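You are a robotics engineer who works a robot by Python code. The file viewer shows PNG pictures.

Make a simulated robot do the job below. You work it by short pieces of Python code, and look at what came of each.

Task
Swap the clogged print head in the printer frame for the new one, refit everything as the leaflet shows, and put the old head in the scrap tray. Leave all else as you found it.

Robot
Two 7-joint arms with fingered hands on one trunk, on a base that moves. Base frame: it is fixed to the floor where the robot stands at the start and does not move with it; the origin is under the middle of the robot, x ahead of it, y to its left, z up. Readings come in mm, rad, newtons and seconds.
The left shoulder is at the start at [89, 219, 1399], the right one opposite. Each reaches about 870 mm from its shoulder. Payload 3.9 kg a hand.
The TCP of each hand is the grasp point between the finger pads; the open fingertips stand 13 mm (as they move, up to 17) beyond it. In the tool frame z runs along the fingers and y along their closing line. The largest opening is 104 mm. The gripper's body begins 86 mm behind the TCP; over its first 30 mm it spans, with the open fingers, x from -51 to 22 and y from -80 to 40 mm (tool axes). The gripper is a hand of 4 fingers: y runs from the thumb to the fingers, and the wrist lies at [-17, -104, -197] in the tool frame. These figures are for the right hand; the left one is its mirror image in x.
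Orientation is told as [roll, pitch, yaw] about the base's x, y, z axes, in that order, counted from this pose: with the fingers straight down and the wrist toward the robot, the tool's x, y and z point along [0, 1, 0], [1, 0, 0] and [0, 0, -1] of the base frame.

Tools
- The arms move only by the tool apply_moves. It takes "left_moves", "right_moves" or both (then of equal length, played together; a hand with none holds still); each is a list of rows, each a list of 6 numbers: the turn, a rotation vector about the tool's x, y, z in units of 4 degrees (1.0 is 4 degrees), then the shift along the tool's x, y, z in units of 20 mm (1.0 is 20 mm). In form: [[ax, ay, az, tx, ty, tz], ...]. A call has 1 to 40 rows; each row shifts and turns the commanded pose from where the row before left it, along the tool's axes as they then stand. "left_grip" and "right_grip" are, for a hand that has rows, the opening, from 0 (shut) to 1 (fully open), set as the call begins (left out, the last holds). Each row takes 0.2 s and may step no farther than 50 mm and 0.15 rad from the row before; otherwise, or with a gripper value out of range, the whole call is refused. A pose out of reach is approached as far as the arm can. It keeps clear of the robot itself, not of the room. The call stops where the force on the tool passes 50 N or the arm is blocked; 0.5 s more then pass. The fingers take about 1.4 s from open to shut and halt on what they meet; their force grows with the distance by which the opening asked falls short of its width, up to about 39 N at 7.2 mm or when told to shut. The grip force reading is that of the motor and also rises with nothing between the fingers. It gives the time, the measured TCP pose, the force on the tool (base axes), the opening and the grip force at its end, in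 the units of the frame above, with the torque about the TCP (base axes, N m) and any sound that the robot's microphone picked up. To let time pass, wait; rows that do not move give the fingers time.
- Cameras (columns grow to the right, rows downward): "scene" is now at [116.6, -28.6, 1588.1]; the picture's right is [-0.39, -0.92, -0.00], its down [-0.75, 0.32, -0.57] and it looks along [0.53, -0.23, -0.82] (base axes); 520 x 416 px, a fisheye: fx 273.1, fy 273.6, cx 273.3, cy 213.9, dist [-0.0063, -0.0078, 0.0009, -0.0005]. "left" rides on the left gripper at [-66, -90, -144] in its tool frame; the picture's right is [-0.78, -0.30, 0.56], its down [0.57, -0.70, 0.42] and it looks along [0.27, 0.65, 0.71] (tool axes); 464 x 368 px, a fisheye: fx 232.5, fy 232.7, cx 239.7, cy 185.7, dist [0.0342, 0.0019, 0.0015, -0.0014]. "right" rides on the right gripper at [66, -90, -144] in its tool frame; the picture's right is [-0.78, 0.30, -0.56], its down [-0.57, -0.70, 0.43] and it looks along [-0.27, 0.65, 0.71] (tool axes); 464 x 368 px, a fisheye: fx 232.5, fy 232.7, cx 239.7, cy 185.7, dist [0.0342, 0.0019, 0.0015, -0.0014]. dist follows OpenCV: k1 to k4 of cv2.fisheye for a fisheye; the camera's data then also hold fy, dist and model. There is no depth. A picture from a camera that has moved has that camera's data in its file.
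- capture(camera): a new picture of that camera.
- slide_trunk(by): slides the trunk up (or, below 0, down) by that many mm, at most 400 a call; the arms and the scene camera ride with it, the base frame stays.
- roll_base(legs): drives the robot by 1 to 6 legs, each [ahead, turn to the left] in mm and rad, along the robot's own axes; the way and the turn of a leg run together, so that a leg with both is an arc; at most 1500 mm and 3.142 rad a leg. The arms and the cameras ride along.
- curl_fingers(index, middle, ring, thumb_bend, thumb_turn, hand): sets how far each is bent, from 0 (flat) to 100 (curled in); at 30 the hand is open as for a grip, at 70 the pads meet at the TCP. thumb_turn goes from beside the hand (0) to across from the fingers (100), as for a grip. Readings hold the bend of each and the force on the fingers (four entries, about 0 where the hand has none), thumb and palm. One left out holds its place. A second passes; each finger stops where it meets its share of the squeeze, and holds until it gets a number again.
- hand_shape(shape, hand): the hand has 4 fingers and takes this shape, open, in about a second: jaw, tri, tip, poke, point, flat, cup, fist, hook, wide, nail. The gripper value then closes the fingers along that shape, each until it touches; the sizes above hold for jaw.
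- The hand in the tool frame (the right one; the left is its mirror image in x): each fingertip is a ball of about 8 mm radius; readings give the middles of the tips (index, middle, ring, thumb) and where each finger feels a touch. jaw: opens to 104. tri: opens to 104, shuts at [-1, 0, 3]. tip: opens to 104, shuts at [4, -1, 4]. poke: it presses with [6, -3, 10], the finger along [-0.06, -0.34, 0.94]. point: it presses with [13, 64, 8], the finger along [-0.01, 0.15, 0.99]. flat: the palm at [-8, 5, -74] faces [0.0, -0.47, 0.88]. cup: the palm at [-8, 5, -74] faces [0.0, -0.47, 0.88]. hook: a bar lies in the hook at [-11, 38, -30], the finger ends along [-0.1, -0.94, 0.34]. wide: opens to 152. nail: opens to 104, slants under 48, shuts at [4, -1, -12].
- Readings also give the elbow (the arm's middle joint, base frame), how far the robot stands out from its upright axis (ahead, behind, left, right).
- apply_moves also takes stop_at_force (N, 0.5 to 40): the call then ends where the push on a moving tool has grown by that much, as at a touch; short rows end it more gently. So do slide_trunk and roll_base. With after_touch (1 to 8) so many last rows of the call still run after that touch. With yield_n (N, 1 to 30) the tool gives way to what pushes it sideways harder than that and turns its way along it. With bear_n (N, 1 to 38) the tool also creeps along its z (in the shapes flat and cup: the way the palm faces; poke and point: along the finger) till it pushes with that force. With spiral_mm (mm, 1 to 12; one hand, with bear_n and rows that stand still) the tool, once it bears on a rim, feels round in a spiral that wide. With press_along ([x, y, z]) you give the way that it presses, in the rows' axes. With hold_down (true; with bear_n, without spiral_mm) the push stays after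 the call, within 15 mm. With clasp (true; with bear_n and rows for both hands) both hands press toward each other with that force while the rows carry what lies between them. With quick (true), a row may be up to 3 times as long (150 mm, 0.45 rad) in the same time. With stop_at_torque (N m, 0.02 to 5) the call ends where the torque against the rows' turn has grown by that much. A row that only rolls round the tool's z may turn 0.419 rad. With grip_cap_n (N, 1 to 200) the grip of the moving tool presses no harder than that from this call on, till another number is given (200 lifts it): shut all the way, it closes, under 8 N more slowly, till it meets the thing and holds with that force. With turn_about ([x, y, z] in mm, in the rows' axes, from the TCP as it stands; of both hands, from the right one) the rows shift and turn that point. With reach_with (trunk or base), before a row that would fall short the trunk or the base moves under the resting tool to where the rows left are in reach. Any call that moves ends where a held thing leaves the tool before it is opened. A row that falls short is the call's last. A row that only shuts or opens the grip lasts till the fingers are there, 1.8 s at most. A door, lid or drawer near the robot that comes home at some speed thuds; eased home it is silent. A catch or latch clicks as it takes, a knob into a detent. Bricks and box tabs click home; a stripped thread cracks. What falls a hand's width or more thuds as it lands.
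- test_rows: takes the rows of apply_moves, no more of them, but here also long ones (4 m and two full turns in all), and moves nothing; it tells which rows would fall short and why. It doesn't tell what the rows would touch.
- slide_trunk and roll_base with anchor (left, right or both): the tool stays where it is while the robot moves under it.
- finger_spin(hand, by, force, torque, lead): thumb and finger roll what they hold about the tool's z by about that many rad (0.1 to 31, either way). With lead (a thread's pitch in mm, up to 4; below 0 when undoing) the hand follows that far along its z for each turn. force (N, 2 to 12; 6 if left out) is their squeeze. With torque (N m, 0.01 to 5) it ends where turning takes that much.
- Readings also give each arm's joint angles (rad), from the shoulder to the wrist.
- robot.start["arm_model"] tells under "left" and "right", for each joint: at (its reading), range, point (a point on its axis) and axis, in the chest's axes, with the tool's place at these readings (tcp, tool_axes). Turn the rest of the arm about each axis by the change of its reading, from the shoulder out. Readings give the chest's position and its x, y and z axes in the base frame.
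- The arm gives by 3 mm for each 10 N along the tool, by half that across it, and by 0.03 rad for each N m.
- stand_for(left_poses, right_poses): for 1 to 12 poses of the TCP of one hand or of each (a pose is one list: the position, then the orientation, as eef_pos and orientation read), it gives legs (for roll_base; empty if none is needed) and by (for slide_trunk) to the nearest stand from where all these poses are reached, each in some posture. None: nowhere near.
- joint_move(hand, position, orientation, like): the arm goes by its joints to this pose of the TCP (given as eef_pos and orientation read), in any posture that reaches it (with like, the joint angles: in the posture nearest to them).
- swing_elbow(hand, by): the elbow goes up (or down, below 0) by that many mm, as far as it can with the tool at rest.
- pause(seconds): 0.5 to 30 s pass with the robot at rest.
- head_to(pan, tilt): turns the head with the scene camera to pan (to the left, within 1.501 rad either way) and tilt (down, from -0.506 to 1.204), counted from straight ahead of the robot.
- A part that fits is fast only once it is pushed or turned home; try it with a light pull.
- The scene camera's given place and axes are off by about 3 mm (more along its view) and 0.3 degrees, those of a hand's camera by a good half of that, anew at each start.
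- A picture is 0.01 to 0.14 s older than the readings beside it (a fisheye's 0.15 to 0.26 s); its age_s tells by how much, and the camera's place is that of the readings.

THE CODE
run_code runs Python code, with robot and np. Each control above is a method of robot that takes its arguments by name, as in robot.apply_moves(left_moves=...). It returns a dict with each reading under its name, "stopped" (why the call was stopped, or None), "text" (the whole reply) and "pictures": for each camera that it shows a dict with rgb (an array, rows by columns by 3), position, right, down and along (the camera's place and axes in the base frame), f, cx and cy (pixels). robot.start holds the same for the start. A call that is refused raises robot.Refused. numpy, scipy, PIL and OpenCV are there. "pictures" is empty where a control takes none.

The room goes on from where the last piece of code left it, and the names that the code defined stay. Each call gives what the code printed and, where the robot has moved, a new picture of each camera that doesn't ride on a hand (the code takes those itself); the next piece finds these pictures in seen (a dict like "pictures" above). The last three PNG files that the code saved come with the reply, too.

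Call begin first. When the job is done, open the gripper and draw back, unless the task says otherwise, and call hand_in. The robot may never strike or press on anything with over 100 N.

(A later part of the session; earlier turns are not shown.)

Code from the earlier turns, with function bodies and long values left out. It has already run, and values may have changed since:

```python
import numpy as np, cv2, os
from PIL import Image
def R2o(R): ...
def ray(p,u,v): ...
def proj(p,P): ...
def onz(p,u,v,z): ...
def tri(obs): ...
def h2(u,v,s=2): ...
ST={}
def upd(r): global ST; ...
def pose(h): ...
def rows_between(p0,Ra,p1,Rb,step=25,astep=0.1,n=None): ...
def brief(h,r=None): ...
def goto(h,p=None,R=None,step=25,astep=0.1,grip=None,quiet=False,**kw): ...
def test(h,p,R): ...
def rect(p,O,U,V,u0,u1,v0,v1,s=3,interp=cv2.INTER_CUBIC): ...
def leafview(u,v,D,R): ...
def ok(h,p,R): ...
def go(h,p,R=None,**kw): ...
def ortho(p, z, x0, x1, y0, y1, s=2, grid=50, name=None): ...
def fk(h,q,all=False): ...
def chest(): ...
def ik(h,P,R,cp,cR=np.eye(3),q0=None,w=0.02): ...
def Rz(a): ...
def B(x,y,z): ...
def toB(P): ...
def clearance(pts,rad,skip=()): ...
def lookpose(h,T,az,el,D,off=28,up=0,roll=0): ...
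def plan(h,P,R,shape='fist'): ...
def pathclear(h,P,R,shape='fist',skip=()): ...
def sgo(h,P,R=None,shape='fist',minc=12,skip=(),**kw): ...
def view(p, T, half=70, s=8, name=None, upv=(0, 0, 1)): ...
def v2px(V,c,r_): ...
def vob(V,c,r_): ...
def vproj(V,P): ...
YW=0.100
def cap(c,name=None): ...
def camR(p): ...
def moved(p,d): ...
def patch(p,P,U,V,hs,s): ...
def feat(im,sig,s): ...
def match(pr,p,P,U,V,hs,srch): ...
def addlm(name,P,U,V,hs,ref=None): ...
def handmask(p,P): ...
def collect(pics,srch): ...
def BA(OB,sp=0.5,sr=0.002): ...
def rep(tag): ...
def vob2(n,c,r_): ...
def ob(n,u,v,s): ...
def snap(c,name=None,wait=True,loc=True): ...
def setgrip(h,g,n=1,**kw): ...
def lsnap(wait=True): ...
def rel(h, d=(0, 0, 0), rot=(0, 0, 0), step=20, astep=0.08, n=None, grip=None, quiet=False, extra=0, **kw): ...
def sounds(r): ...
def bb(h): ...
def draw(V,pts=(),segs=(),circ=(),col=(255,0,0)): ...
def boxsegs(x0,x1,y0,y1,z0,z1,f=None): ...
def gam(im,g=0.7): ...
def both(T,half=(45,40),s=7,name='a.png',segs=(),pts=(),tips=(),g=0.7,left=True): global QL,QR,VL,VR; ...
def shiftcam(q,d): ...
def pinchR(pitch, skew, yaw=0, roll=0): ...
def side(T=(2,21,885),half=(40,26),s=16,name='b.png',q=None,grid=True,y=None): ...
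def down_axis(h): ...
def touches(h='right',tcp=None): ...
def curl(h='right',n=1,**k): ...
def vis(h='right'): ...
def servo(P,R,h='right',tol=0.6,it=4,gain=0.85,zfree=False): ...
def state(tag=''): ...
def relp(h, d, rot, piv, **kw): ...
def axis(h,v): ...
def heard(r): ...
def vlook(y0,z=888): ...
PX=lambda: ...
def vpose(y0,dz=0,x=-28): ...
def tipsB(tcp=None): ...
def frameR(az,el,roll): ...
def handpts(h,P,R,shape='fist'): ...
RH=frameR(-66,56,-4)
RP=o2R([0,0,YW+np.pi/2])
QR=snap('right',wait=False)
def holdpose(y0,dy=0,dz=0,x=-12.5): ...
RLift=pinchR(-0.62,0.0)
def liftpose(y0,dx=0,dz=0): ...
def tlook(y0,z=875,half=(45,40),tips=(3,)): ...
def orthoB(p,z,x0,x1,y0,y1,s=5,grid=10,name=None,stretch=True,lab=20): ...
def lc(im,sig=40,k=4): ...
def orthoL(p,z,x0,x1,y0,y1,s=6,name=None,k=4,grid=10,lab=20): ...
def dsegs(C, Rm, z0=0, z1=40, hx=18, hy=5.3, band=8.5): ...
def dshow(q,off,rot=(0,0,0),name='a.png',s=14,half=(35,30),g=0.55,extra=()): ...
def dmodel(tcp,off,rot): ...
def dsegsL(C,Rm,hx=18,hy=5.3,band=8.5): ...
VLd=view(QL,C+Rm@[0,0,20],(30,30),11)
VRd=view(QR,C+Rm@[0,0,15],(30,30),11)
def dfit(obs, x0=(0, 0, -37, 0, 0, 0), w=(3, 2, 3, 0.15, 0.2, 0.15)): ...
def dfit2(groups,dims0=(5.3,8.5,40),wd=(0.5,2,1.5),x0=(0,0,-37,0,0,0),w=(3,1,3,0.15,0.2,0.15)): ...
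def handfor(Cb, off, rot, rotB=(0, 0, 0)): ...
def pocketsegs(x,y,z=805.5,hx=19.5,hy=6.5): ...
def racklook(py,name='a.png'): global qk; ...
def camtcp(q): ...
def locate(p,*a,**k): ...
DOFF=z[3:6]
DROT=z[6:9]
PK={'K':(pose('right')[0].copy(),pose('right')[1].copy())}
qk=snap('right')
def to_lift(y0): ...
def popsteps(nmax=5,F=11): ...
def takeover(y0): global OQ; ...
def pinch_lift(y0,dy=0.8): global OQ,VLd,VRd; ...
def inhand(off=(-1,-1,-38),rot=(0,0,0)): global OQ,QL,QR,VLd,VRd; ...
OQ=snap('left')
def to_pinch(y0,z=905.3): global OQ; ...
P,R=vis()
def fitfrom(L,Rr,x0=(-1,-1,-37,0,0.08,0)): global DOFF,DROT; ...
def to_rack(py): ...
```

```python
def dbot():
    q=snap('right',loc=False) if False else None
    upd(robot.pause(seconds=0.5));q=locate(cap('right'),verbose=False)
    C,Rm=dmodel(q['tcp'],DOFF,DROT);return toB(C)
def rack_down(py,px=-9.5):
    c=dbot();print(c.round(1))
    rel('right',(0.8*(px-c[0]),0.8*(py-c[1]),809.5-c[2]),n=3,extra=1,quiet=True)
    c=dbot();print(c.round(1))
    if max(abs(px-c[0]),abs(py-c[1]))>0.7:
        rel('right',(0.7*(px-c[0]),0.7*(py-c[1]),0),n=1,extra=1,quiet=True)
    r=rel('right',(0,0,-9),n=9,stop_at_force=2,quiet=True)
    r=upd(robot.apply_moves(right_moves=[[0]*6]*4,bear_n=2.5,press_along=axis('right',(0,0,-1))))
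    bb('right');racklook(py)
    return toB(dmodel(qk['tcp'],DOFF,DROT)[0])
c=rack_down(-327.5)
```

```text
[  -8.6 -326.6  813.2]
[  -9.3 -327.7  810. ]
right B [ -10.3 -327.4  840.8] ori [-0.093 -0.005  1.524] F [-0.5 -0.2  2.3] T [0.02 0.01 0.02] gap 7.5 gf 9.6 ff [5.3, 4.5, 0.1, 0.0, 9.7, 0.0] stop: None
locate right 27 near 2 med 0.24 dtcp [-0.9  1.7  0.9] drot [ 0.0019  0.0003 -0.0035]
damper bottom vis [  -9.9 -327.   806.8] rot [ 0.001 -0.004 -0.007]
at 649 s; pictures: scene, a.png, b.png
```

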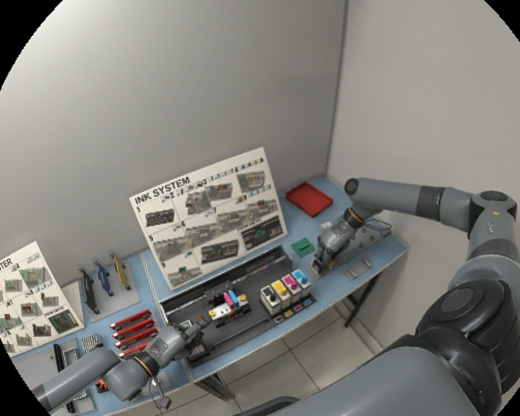

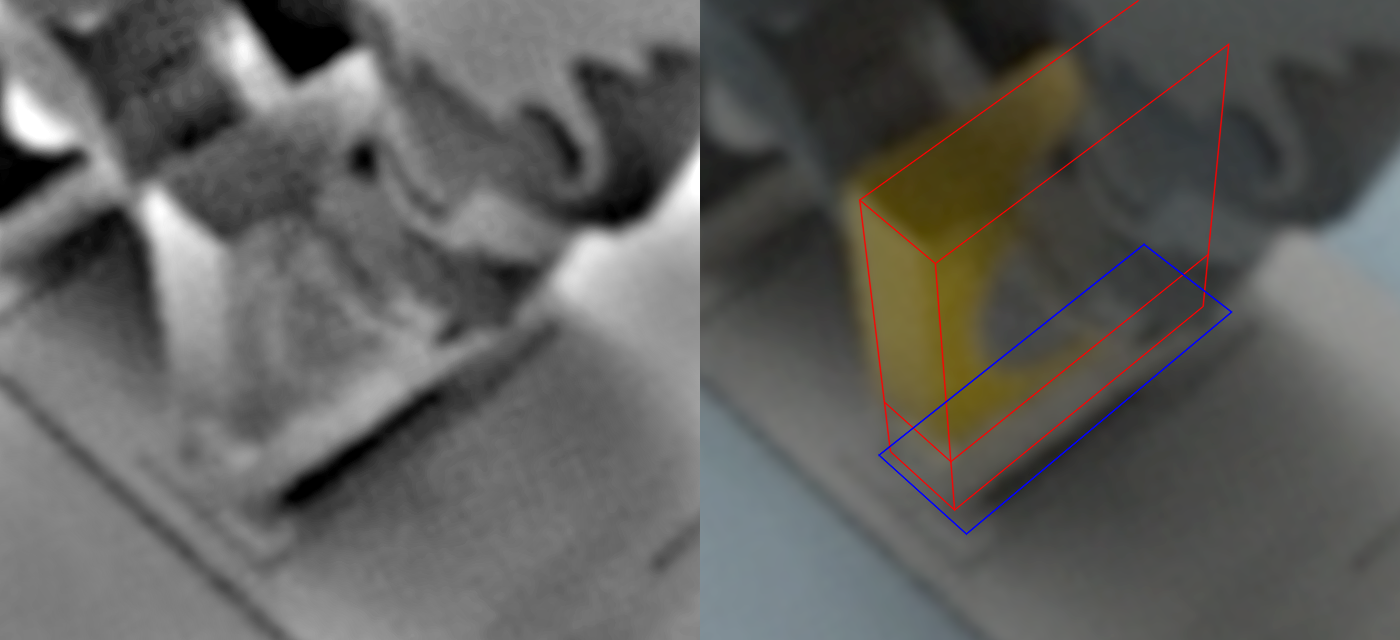

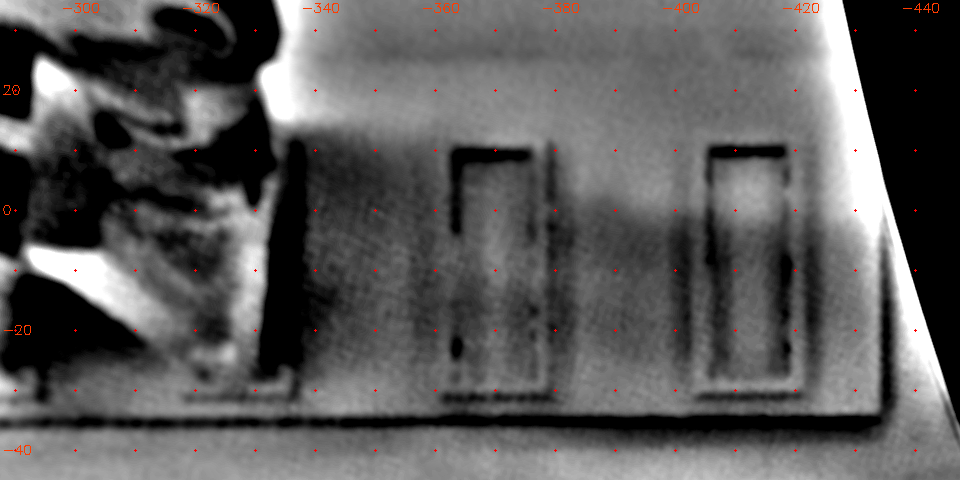

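```python
r=rel('right',(0,0,2.5),n=2,quiet=True)
r=rel('right',(0.6,-0.2,0),rot=(0,0,0.05),n=2,extra=1,quiet=True)
DROT[2]-=0.05
racklook(-327.7)
r=rel('right',(0,0,-8),n=8,stop_at_force=2,quiet=True)
r=upd(robot.apply_moves(right_moves=[[0]*6]*4,bear_n=2.5,press_along=axis('right',(0,0,-1))))
bb('right');racklook(-327.7)
```

```text
locate right 23 near 2 med 0.18 dtcp [-1.8  1.2  0.2] drot [ 0.0023 -0.0004 -0.0018]
damper bottom vis [  -9.9 -326.7  808.9] rot [ 0.003 -0.004 -0.009]
right B [ -10.1 -328.6  840.3] ori [-0.094 -0.008  1.57 ] F [ 0.2 -0.   2. ] T [ 0.01  0.02 -0.01] gap 8.6 gf 10.1 ff [5.6, 4.0, 0.1, 0.0, 9.7, 0.1] stop: None
locate right 22 near 2 med 0.19 dtcp [-1.2  1.   0.4] drot [ 0.0017  0.0008 -0.0035]
damper bottom vis [  -9.3 -327.   805.1] rot [ 0.003 -0.004 -0.01 ]
at 654 s; pictures: scene, a.png, b.png
```

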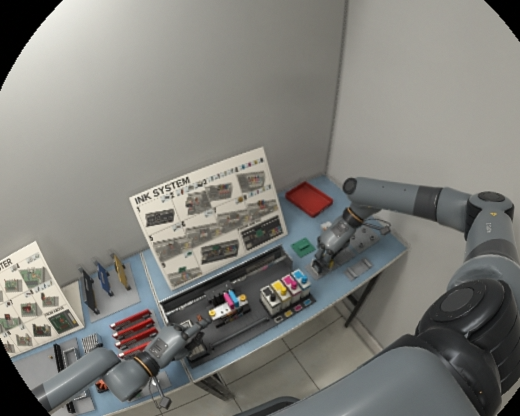

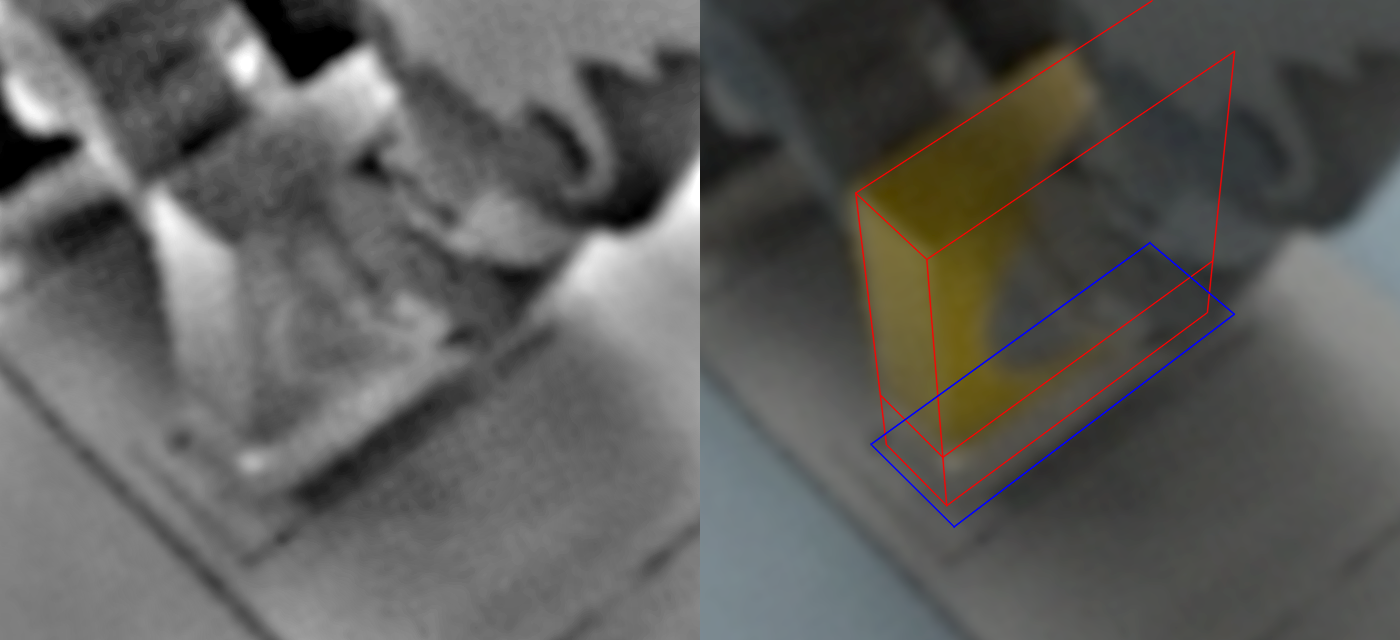

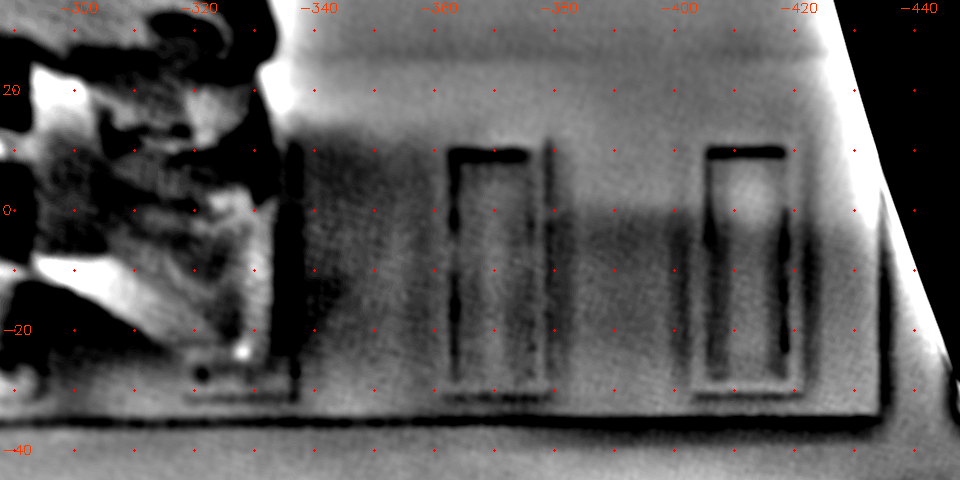

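```python
def rack_release(key,py):
    global qk
    PK[key]=(pose('right')[0].copy(),pose('right')[1].copy())
    r=rel('right',(0,0,0.6),n=1,quiet=True)
    setgrip('right',0.17,n=3)
    r=rel('right',(0,0,28),n=5,quiet=True)
    qk=snap('right')
    V=view(qk,B(-9,py+15,822),(55,40),6);V['im']=gam(V['im'],0.7)
    draw(V,segs=dsegs(B(-9.4,py,804.5),Rz(YW),hy=4.8,band=9))
    Image.fromarray(V['im']).save('c.png')
rack_release('Y',-327.4)
to_lift(-7)
OQ=snap('left')
P,R=tlook(-7,870,half=(50,45))
```

```text
locate right 23 near 3 med 0.19 dtcp [-1.5  2.9  0.6] drot [ 0.0035  0.0016 -0.0031]
right t 669.9 pos [551.7, -69.8, 890.5] ori [-0.005, -0.615, 0.106] F [0.3, -0.1, -0.3] T [-0.02, 0.02, 0.01] gap 84.7 gf 0.0 stopped None
right B [  7.3  -6.6 890.6] ori [-0.005 -0.615  0.006] F [-0.2  0.5 -0.2] T [-0.   -0.02  0.  ] gap 84.7 gf 0.1 ff [0.0, 0.0, 0.0, 0.0, 0.1, 0.0] stop: None
      touch [[14.7, 1.7, 890.6], [13.6, -17.5, 891.6], None, [4.7, -7.2, 886.0]] tips [10.7, 48.9, 4.1] [-0.4, -50.9, 3.5] [38.0, 38.0, 38.0, 37.0, 98.0]
locate left 13 near 0 med 0.07 dtcp [-0.  -0.5  1. ] drot [ 0.0007 -0.0003  0.0003]
locate right 30 near 4 med 0.16 dtcp [-0.2 -0.3  0.2] drot [ 0.001  -0.0021 -0.0036]
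vis tcp B [  6.65  -7.41 892.22] ori [-0.0041 -0.6177 -0.0003]
tips B [[-32.8, -7.8, 859.9]]
at 671 s; pictures: scene, c.png, a.png
```

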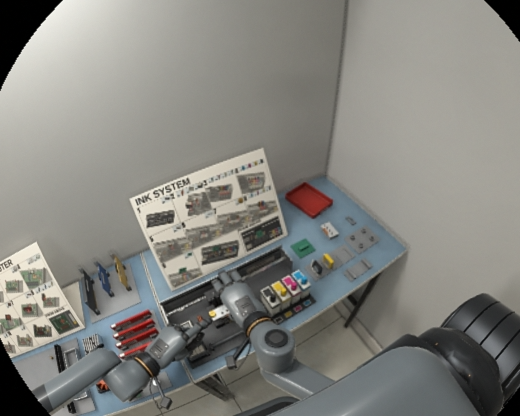

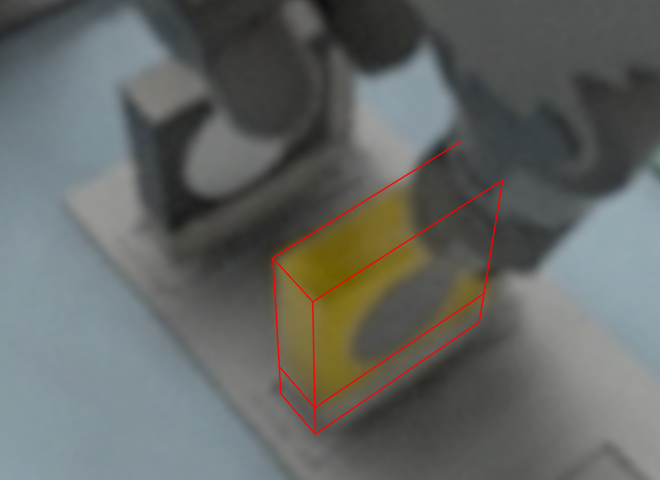

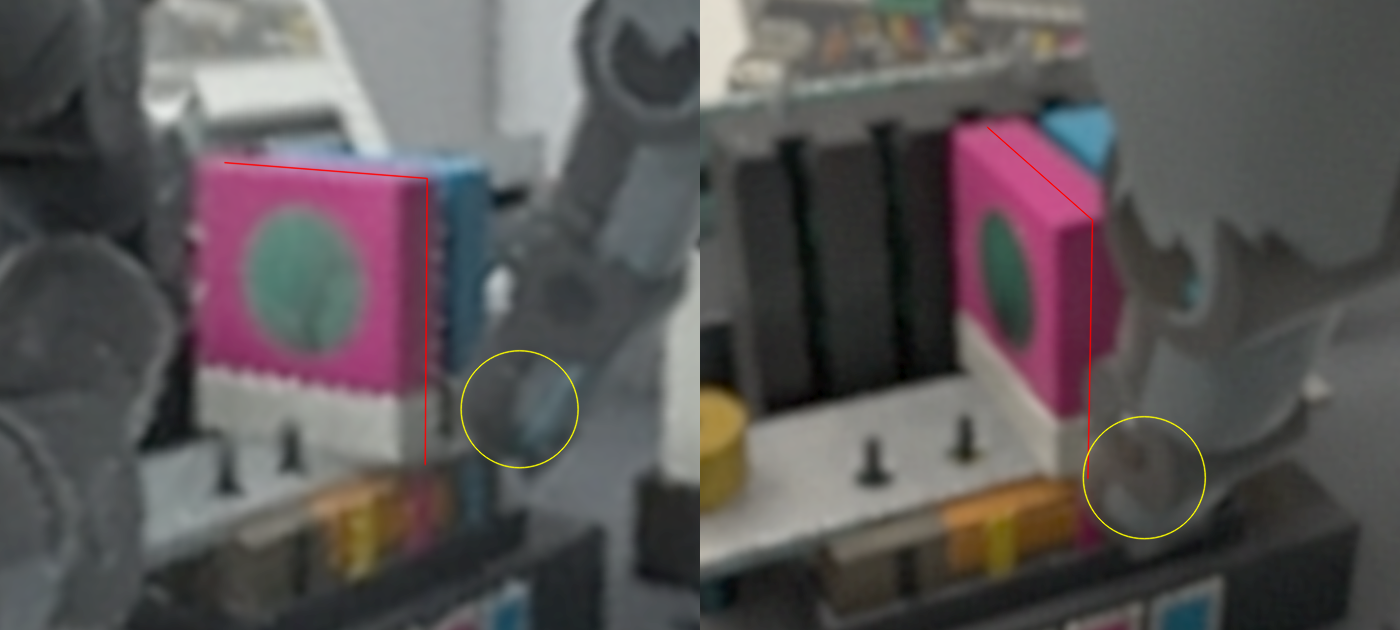

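```python
r=rel('right',(11,0.7,-0.5),n=7,stop_at_force=3,quiet=True)
r=rel('right',(0,0,0),n=1,extra=7,bear_n=11,press_along=axis('right',(1,0,0)),quiet=True)
state()
ok_=popsteps(4)
print(ok_)
if ok_:
    r=rel('right',(-12,0,0),n=6,extra=1,quiet=True);print(heard(r))
    r=go('right',liftpose(-7,-2,-3.5),RLift,step=4,stop_at_force=3)
OQ=snap('left')
P,R=tlook(-7,870,half=(50,45))
```

```text
right B [ 19.8  -6.7 889. ] ori [-0.004 -0.604 -0.003] F [-11.3  -0.6   0.9] T [ 0.03  0.36 -0.02] gap 83.8 gf 0.0 ff [0.1, 0.1, 0.1, 0.0, 11.4, 0.0] stop: None
      touch [None, None, None, [-16.4, -5.5, 856.5]] tips [10.7, 48.9, 4.1] [0.3, -53.4, 1.9] [38.0, 38.0, 38.0, 38.0, 99.0]
right B [ 18.8  -7.5 889.8] ori [-0.004 -0.604 -0.003] F [-12.6  -0.1  -1.7] T [-0.    0.35  0.  ] gap 83.8 gf 0.0 ff [0.1, 0.0, 0.0, 0.0, 12.7, 0.0] stop: None
   heard [] [-17.0, -7.0, 857.8]
right B [ 17.3  -8.8 889.8] ori [-0.006 -0.604 -0.004] F [-14.    0.8  -4. ] T [ 0.01  0.28 -0.02] gap 84.7 gf 0.1 ff [0.0, 0.0, 0.0, 0.0, 13.8, 0.0] stop: None
   heard [] [-17.0, -8.7, 858.2]
right B [ 16.4  -7.5 893.4] ori [-0.006 -0.604 -0.002] F [-12.9  -0.8  -3.1] T [-0.    0.38  0.02] gap 83.2 gf 0.0 ff [0.0, 0.1, 0.1, 0.0, 12.8, 0.0] stop: None
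   heard ['heard: pop'] [-16.0, -7.0, 863.3]
True
[]
right t 681.7 pos [554.8, -70.9, 888.0] ori [0.003, -0.621, 0.098] F [0.0, 0.7, 0.0] T [0.01, 0.01, 0.01] gap 83.9 gf 0.0 stopped None
locate left 15 near 0 med 0.07 dtcp [-0.1 -0.6  1.1] drot [ 0.0012 -0.0001  0.0006]
locate right 27 near 2 med 0.15 dtcp [-0.4 -1.9 -0.3] drot [ 0.0028 -0.0006 -0.0048]
vis tcp B [ 10.34  -7.91 887.04] ori [ 0.0048 -0.6245 -0.0043]
tips B [[-28.0, -8.1, 854.7]]
at 683 s; pictures: scene, a.png
```

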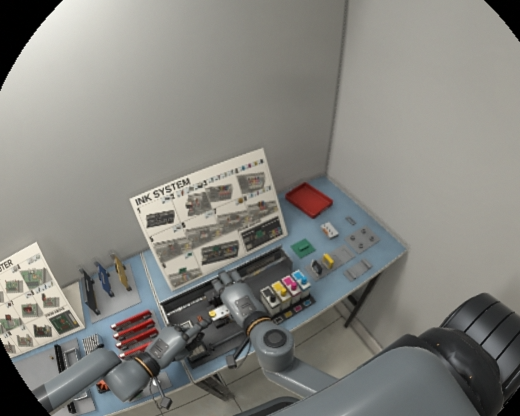

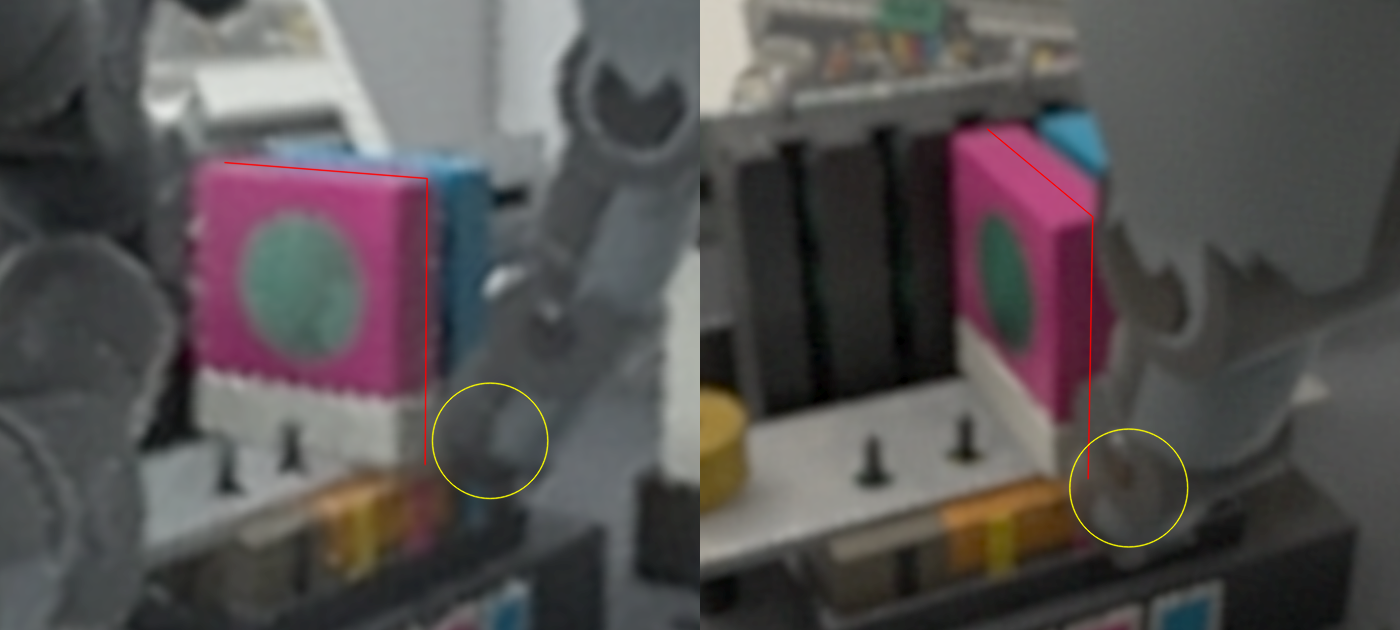

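```python
r=rel('right',(8,1,1.2),n=6,stop_at_force=2,quiet=True)
r=rel('right',(0,0,0),n=1,extra=5,bear_n=3,press_along=axis('right',(1,0,0)),quiet=True)
state()
r=rel('right',(0,0,10),n=6,extra=1,quiet=True)
state()
r=rel('right',(0,0,9.5),n=6,extra=1,quiet=True)
state()
r=go('left',holdpose(-7,22,9,x=-12),RH,step=8,stop_at_force=3,quiet=True)
r=go('left',holdpose(-7,6,5.5,x=-12),RH,step=4,stop_at_force=3)
OQ=snap('left');P,R=OQ['tcp'];print('left tip',toB(P+R@np.array(ST['left_fingertips'][0])).round(1))
P,R=tlook(-7,880,half=(50,45))
```

```text
right B [ 17.9  -5.5 888.1] ori [ 0.002 -0.619  0.001] F [-2.5  0.8  0. ] T [-0.    0.06  0.02] gap 84.6 gf 0.0 ff [0.0, 0.0, 0.0, 0.1, 2.5, 0.1] stop: None
      touch [None, None, None, [-14.6, -5.4, 856.0]] tips [10.7, 48.9, 4.1] [-0.2, -51.1, 2.3] [38.0, 38.0, 38.0, 37.0, 98.0]
right B [ 17.4  -5.5 898.9] ori [ 0.002 -0.619 -0.001] F [-2.4 -0.2 -1. ] T [0.03 0.14 0.02] gap 84.4 gf 0.0 ff [0.0, 0.1, 0.0, 0.1, 3.2, 0.0] stop: None
      touch [None, None, None, [-15.1, -5.5, 866.8]] tips [10.7, 48.9, 4.1] [0.0, -50.1, 3.4] [38.0, 38.0, 38.0, 38.0, 99.0]
right B [ 18.   -6.6 907.4] ori [ 0.002 -0.619 -0.001] F [-4.1  0.8 -0.7] T [0.01 0.08 0.  ] gap 85.2 gf 0.0 ff [0.1, 0.0, 0.1, 0.0, 4.3, 0.1] stop: None
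      touch [None, None, None, [-14.9, -7.0, 874.9]] tips [10.7, 48.9, 4.1] [0.7, -51.0, 2.9] [38.0, 38.0, 38.0, 37.0, 98.0]
left t 694.4 pos [511.7, -5.8, 841.6] ori [-0.049, -0.594, -0.963] F [-0.1, -0.4, 0.6] T [-0.02, 0.01, 0.01] gap 96.0 gf 0.2 stopped None
locate left 12 near 1 med 0.11 dtcp [-0.4 -0.3  1.2] drot [ 0.0014  0.0024 -0.0004]
left tip [-13.8   9.1 877.8]
locate right 30 near 4 med 0.14 dtcp [-1.4  0.1  0.3] drot [ 0.0009 -0.0003 -0.0067]
vis tcp B [ 17.58  -6.67 908.06] ori [ 0.0022 -0.6178 -0.0048]
tips B [[-22.3, -6.8, 878.0]]
at 695 s; pictures: scene, a.png
```

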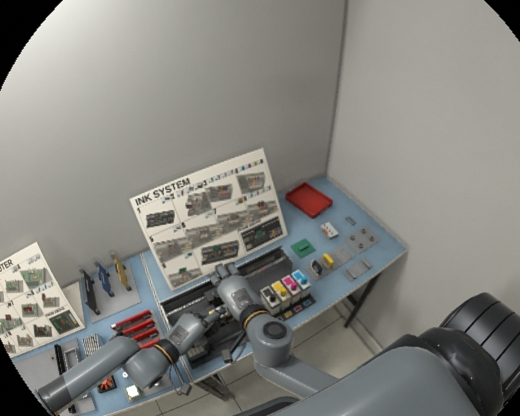

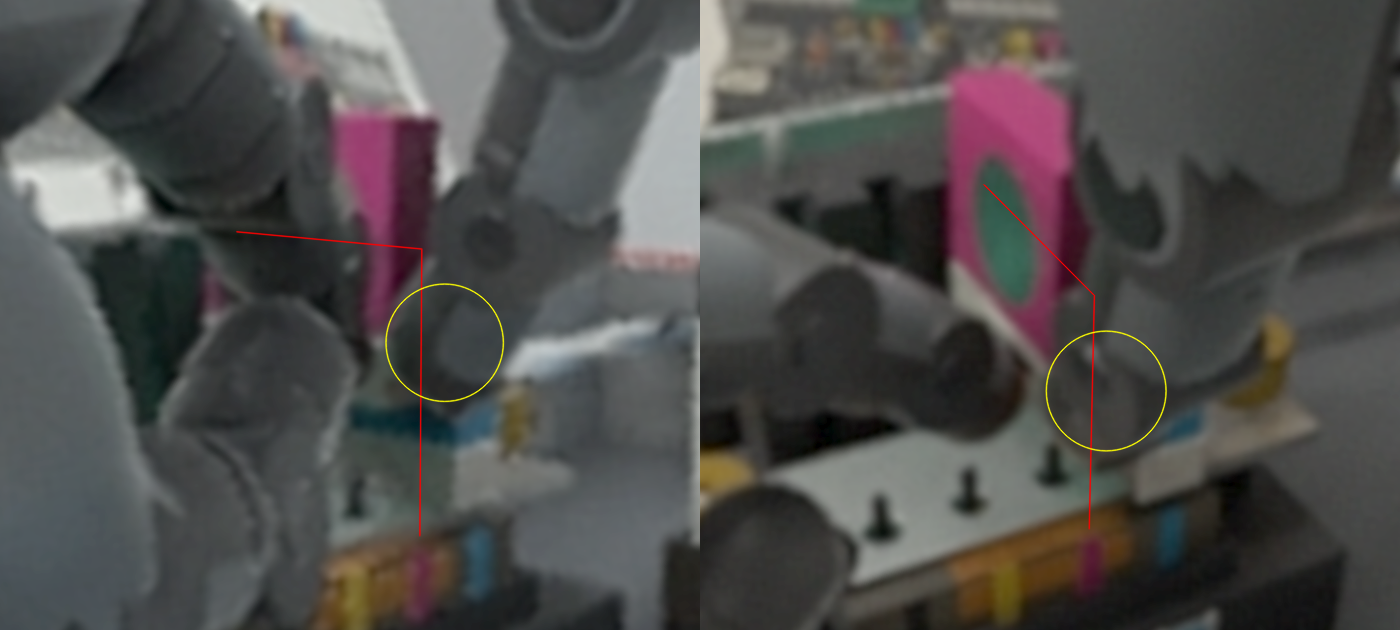

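```python
r=rel('left',(2,-1,0),n=1,quiet=True)
takeover(-7)
import shutil;shutil.copy('a.png','c.png')
to_pinch(-7,z=905)
```

```text
left B [-24.7  56.7 840.5] ori [-0.049 -0.592 -1.064] F [-0.4  2.6  0.3] T [-0.04 -0.04 -0.05] gap 0.0 gf 0.1 ff [2.9, 0.0, 0.0, 0.1, 0.1, 0.0] stop: None
[-11.9, -5.2, 875.4]
right B [  5.9  -6.  908.5] ori [ 0.001 -0.621  0.003] F [-0.6  0.9  0. ] T [ 0.01 -0.   -0.02] gap 85.0 gf 0.1 ff [0.1, 0.0, 0.0, 0.0, 0.0, 0.0] stop: None
      touch [None, None, None, [-23.1, -4.6, 878.0]] tips [10.7, 48.9, 4.1] [0.2, -50.4, 2.4] [38.0, 38.0, 38.0, 37.0, 98.0]
left B [-23.2  57.6 841.5] ori [-0.048 -0.589 -1.074] F [-0.4  1.   0.2] T [-0.05  0.02 -0.05] gap 96.1 gf 0.1 ff [1.7, 0.1, 0.2, 0.1, 0.0, 0.1] stop: None
locate left 12 near 1 med 0.14 dtcp [-2.1  0.1  1.4] drot [0.0001 0.0008 0.0001]
left tip [-12.1   3.5 876.4] [-12.6, -5.7, 875.5]
locate right 29 near 3 med 0.15 dtcp [-0.1  0.6 -0.1] drot [ 0.0004 -0.001  -0.0054]
vis tcp B [  6.53  -5.65 908.74] ori [ 0.0019 -0.623  -0.0041]
tips B [[-33.0, -5.3, 877.4]]
right t 717.9 pos [545.9, -72.3, 925.0] ori [0.001, 0.005, 1.67] F [-0.4, 0.0, 0.2] T [0.03, 0.0, -0.02] gap 18.5 gf 0.1 stopped None
right t 719.5 pos [546.6, -73.0, 905.9] ori [-0.002, -0.001, 1.669] F [-0.6, 0.2, 0.5] T [0.01, 0.0, 0.0] gap 18.5 gf 0.0 stopped None
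right B [  1.8  -9.5 905.9] ori [-0.002 -0.001  1.569] F [-0.6  0.3  0.5] T [ 0.01 -0.    0.  ] gap 18.5 gf 0.0 ff [0.0, 0.1, 0.0, 0.0, 0.0, 0.0] stop: None
left B [-24.7  57.8 840.6] ori [-0.05  -0.589 -1.071] F [-0.1  1.6 -0.5] T [-0.09 -0.    0.06] gap 0.0 gf 0.1 ff [2.5, 0.0, 0.0, 0.0, 0.1, 0.0] stop: None
locate left 7 near 1 med 0.07 dtcp [-0.2 -1.6  0.9] drot [0.002  0.0016 0.0012]
locate right 5 near 1 med 0.21 dtcp [-2.7  0.2 -0.1] drot [-0.0005 -0.0025 -0.0033]
vis tcp B [  0.94  -8.39 906.57] ori [-0.0068 -0.0027  1.5684]
tips B [[-6.6, 8.7, 902.9], [11.9, 7.6, 902.3], [0.5, -26.8, 903.1]]
at 721 s; pictures: scene, c.png, a.png
```

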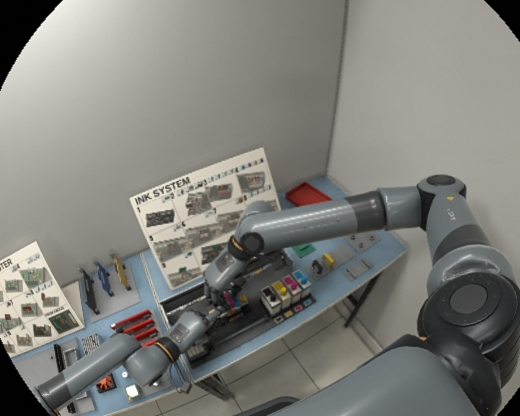

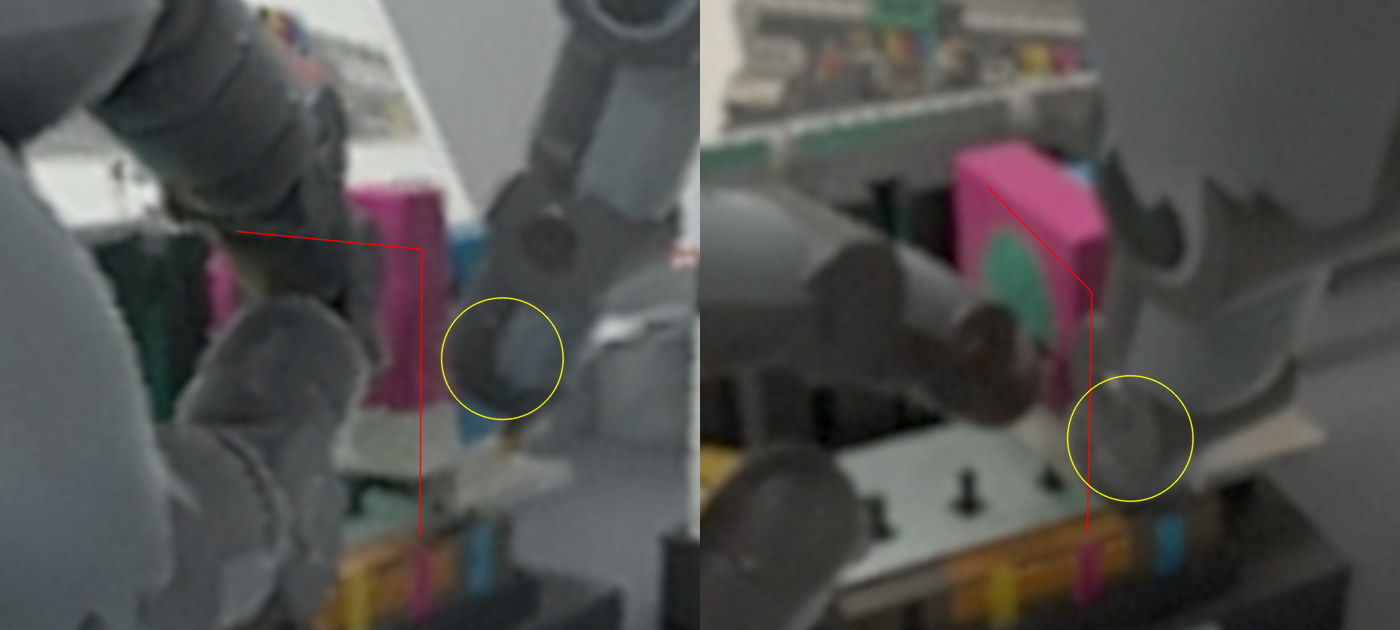

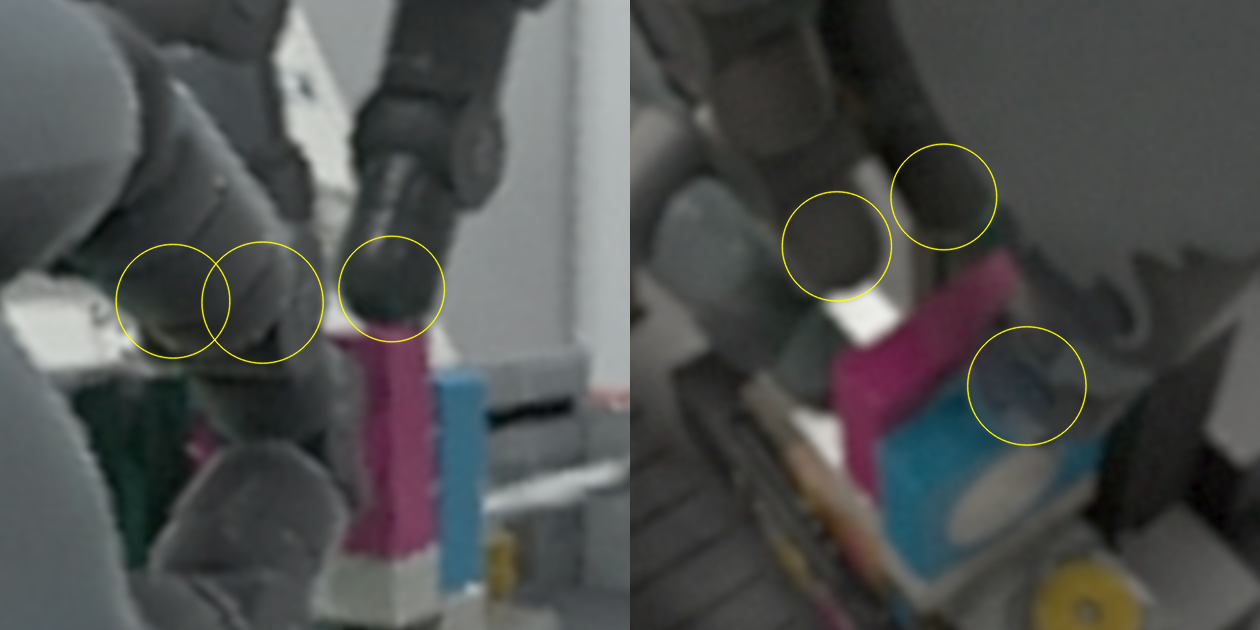

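```python
y0=-7
r=rel('right',(0,0,25),n=5,quiet=True)
r=rel('right',(0,-8,35),n=3,quiet=True)
r=go('right',liftpose(y0,-8,90),RLift,step=20,astep=0.12,quiet=True)
r=upd(robot.hand_shape(shape='jaw',hand='right'))
setgrip('right',0.8,n=2,grip_cap_n=30)
r=go('right',liftpose(y0-2,-8,25),RLift,step=15,quiet=True)
r=go('right',liftpose(y0-2,-4,3),RLift,step=6,stop_at_force=3)
state();bb('left')
OQ=snap('left')
P,R=tlook(y0,875,half=(50,45))
```

```text
right t 731.9 pos [551.1, -71.8, 893.9] ori [0.003, -0.618, 0.101] F [-0.5, 0.6, -0.3] T [0.01, 0.02, -0.01] gap 81.8 gf 0.2 stopped None
right B [  6.4  -8.5 893.7] ori [ 0.005 -0.616 -0.001] F [ 1.1 -0.5  0.3] T [ 0.04 -0.    0.05] gap 81.8 gf 0.1 ff [0.0, 0.0, 0.0, 0.1, 0.0, 0.1] stop: None
      touch [None, None, None, [-22.8, -7.0, 863.4]] tips [11.2, 48.7, 3.2] [0.4, -50.4, 3.1] [38.0, 38.0, 38.0, 39.0, 99.0]
left B [-23.9  57.4 841.3] ori [-0.05  -0.586 -1.072] F [-0.8  4.7 -0.1] T [-0.16 -0.    0.06] gap 0.0 gf 0.0 ff [5.0, 0.2, 0.0, 0.0, 0.1, 0.0] stop: None
locate left 12 near 1 med 0.11 dtcp [-0.4 -1.5  0.3] drot [-0.0005  0.0019  0.    ]
locate right 27 near 3 med 0.16 dtcp [-0.5 -0.1  0.1] drot [ 0.0012  0.0004 -0.0054]
vis tcp B [  6.16  -8.21 894.73] ori [ 0.0051 -0.6167 -0.0065]
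tips B [[-33.2, -7.5, 863.1]]
at 733 s; pictures: scene, a.png
```

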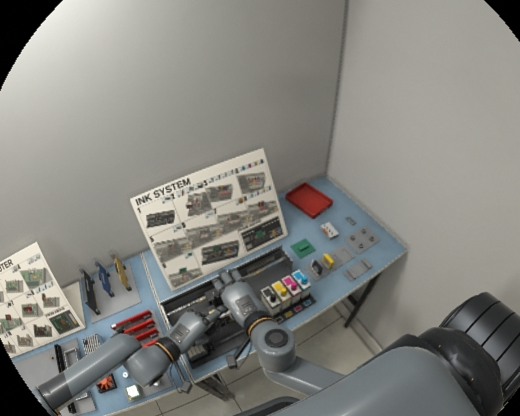

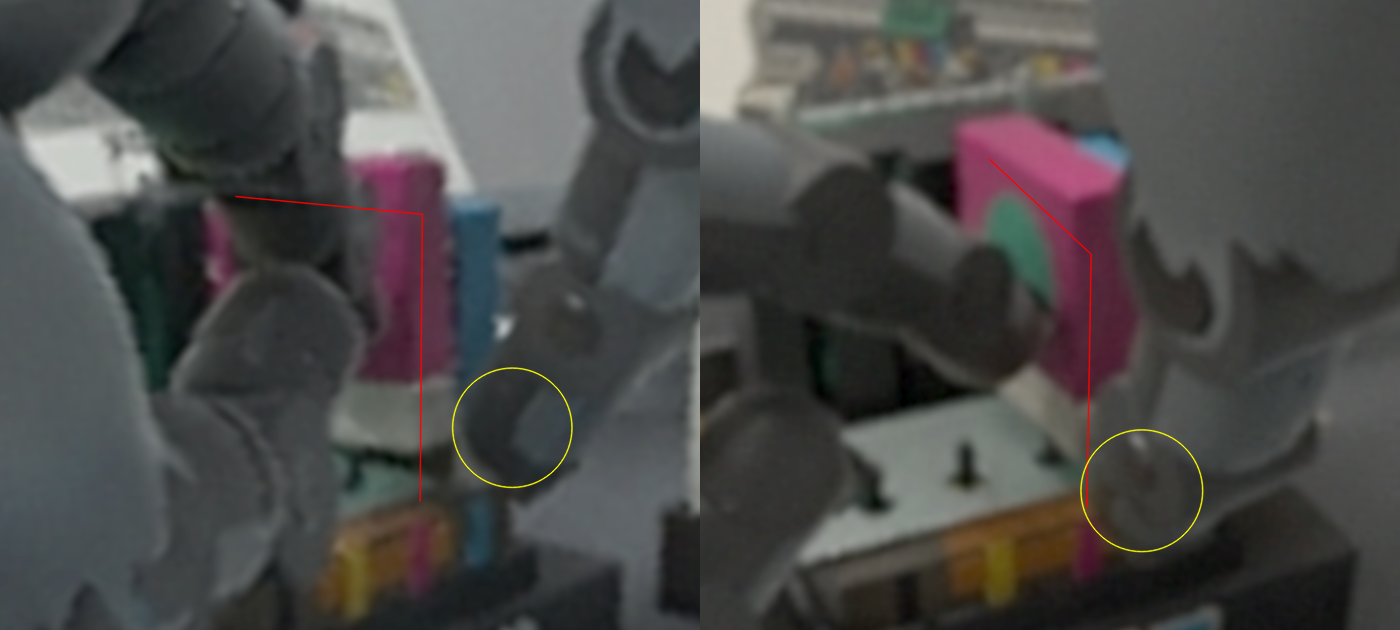

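```python
r=rel('right',(12,-2,-1.5),n=8,stop_at_force=2,quiet=True)
r=rel('right',(0,0,0),n=1,extra=5,bear_n=3,press_along=axis('right',(1,0,0)),quiet=True)
state()
assert ST['right_finger forces'][4]>1.5
r=rel('left',(0,9,1),n=4,quiet=True)
r=rel('right',(0,0.5,6),n=4,extra=1,quiet=True)
state()
r=rel('right',(0,0,7.5),n=5,extra=1,quiet=True)
state()
r=go('left',holdpose(-7,3,6,x=-11),RH,step=3,stop_at_force=3)
OQ=snap('left');P,R=OQ['tcp'];print('left tip',toB(P+R@np.array(ST['left_fingertips'][0])).round(1))
P,R=tlook(-7,880,half=(50,45))
```

```text
right B [ 19.  -11.4 892. ] ori [ 0.007 -0.614 -0.004] F [-4.6 -0.1  0.8] T [-0.02  0.13  0.01] gap 83.6 gf 0.1 ff [0.1, 0.0, 0.0, 0.0, 3.7, 0.1] stop: None
      touch [None, None, None, [-13.7, -10.4, 859.4]] tips [11.2, 48.7, 3.2] [0.0, -50.5, 2.9] [38.0, 38.0, 38.0, 38.0, 98.0]
right B [ 19.   -9.5 897. ] ori [ 0.005 -0.613 -0.002] F [-4.8 -0.2 -1.7] T [ 0.    0.05 -0.01] gap 83.1 gf 0.1 ff [0.1, 0.0, 0.1, 0.1, 4.4, 0.1] stop: None
      touch [None, None, None, [-13.4, -9.2, 865.0]] tips [11.2, 48.7, 3.2] [0.5, -49.9, 3.1] [38.0, 38.0, 38.0, 38.0, 99.0]
right B [ 18.  -10.6 903.9] ori [ 0.008 -0.613 -0.003] F [-4.   0.2 -2.3] T [-0.05  0.12  0.02] gap 83.0 gf 0.1 ff [0.0, 0.0, 0.0, 0.0, 5.2, 0.0] stop: None
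      touch [None, None, None, [-15.0, -10.9, 872.2]] tips [11.2, 48.7, 3.2] [-0.4, -51.4, 3.2] [38.0, 38.0, 38.0, 38.0, 99.0]
left t 743.0 pos [511.4, -6.2, 842.7] ori [-0.038, -0.595, -0.963] F [0.5, -0.1, -0.2] T [0.0, -0.01, 0.03] gap 0.1 gf 0.1 stopped None
locate left 11 near 1 med 0.08 dtcp [-0.8  0.4  0.4] drot [-0.0002  0.0001  0.0022]
left tip [-12.    8.4 879.8]
locate right 30 near 3 med 0.18 dtcp [-0.7 -0.3 -0.6] drot [ 0.0012 -0.0001 -0.0055]
vis tcp B [ 17.75 -10.99 905.64] ori [ 0.006  -0.6136 -0.0076]
tips B [[-20.6, -10.9, 873.5]]
at 744 s; pictures: scene, a.png
```

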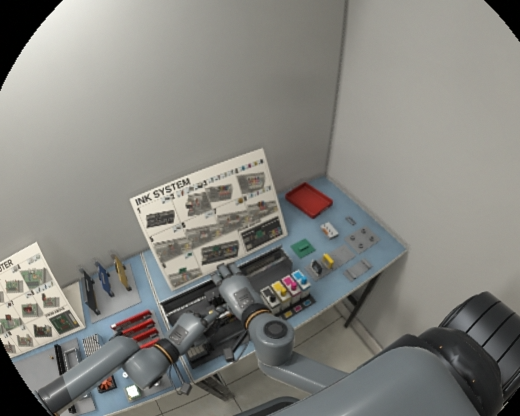

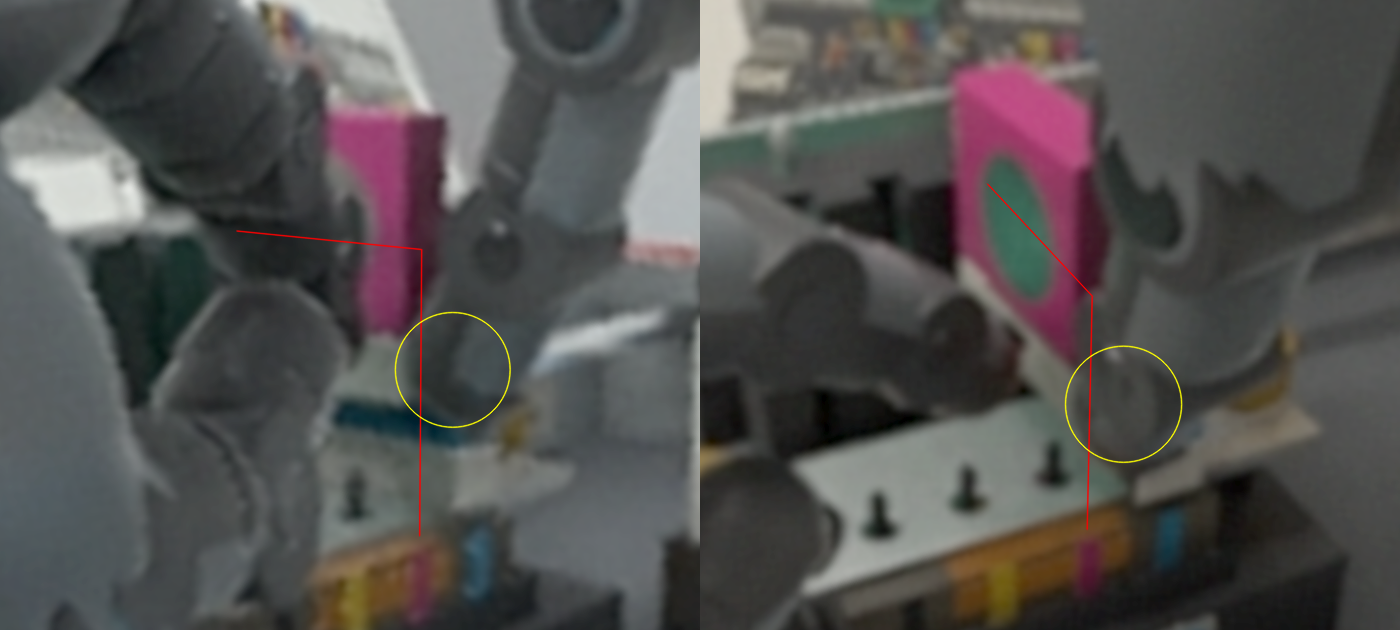

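```python
r=rel('left',(0.5,-2,0),n=1,quiet=True)
r=upd(robot.apply_moves(left_moves=[[0]*6]*10,bear_n=3.5,press_along=axis('left',(0,-1,0)),hold_down=True))
r=upd(robot.pause(seconds=2));bb('left');print(touches('left')[0])
assert ST['left_finger forces'][0]>2
for i in range(4):
    r=rel('right',(-2.5,0,0),n=2,extra=2,quiet=True);print(ST['right_finger forces'][4],ST['left_finger forces'][0])
OQ=snap('left')
P,R=tlook(-7,880,half=(50,45))
```

```text
left B [-25.1  55.9 842.6] ori [-0.041 -0.595 -1.061] F [-0.1  3.1 -0.3] T [-0.13 -0.02  0.02] gap 0.0 gf 0.2 ff [3.6, 0.0, 0.0, 0.0, 0.1, 0.0] stop: None
[-11.6, -4.9, 877.1]
3.3 3.7
0.9 3.7
0.0 1.8
0.0 6.0
locate left 10 near 1 med 0.09 dtcp [-0.7 -1.1  3. ] drot [-0.0017  0.0018  0.0005]
locate right 29 near 3 med 0.16 dtcp [-1.  -0.8  1. ] drot [ 0.0003 -0.0011 -0.0047]
vis tcp B [ 10.68 -10.88 906.28] ori [ 0.0044 -0.6179 -0.0062]
tips B [[-29.1, -10.8, 874.7]]
at 755 s; pictures: scene, a.png
```

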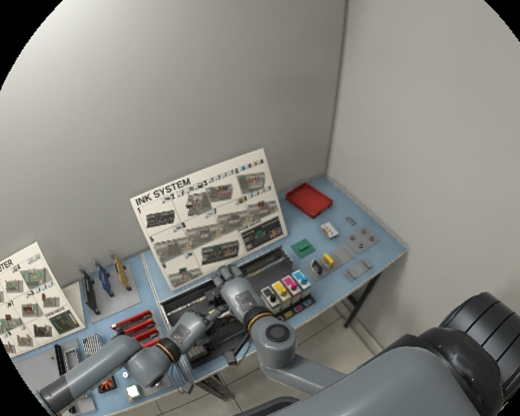

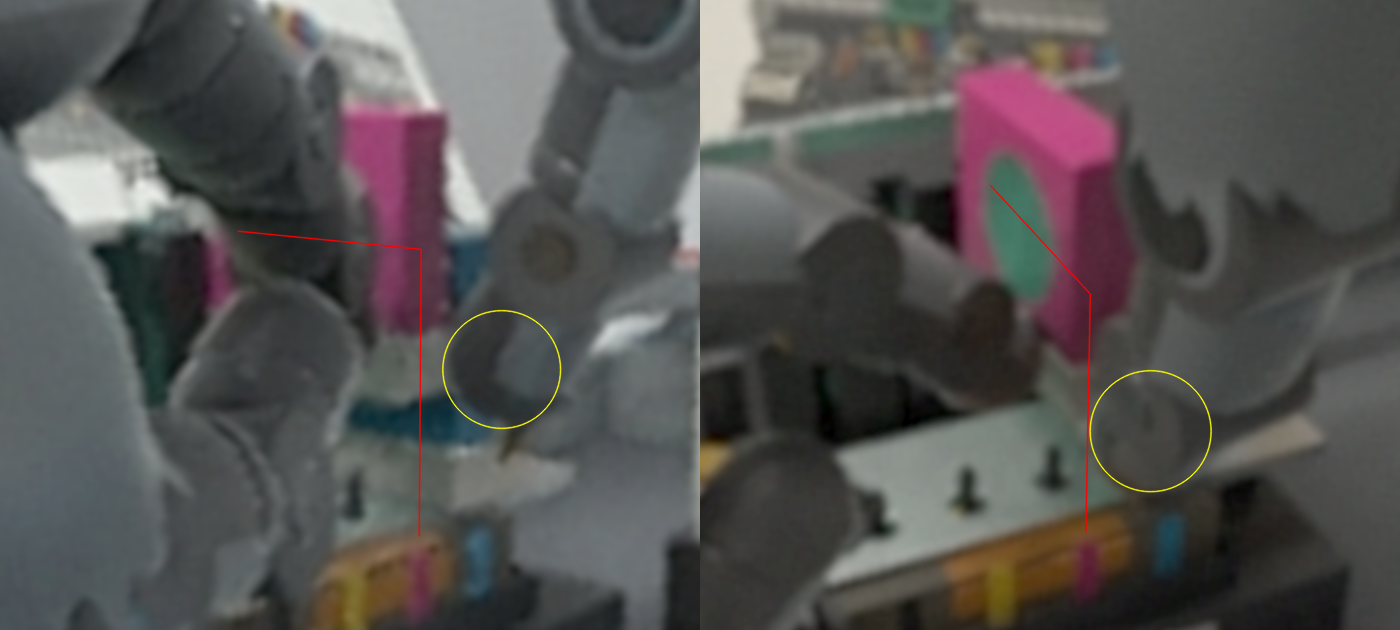

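```python
to_pinch(-7,z=905)
```

```text
right t 767.2 pos [547.0, -73.5, 926.8] ori [0.003, 0.005, 1.67] F [-0.3, 0.3, -0.8] T [-0.01, -0.05, 0.0] gap 17.4 gf 0.1 stopped None
right t 768.8 pos [548.2, -73.0, 905.4] ori [-0.006, -0.004, 1.668] F [0.3, -0.6, -0.5] T [0.0, -0.01, 0.02] gap 17.4 gf 0.0 stopped None
right B [  3.4  -9.7 905.4] ori [-0.006 -0.004  1.568] F [ 0.2 -0.6 -0.5] T [-0.   -0.01  0.02] gap 17.4 gf 0.0 ff [0.0, 0.0, 0.0, 0.0, 0.0, 0.0] stop: None
left B [-23.7  55.6 843.8] ori [-0.044 -0.597 -1.063] F [-0.7  4.9  0.3] T [-0.16 -0.04  0.  ] gap 96.0 gf 0.2 ff [4.1, 0.0, 0.0, 0.0, 0.1, 0.1] stop: None
locate left 7 near 1 med 0.09 dtcp [-0.  -1.6  2.3] drot [-0.0033  0.0008  0.0001]
locate right 4 near 0 med 0.29 dtcp [-0.1  0.2  0.1] drot [-0.0015 -0.0017  0.0004]
vis tcp B [  4.34  -6.89 905.29] ori [-0.0048 -0.      1.5682]
tips B [[-3.8, 9.3, 901.1], [15.3, 10.6, 901.3], [4.7, -25.1, 902.1]]
at 770 s; pictures: scene, a.png
```

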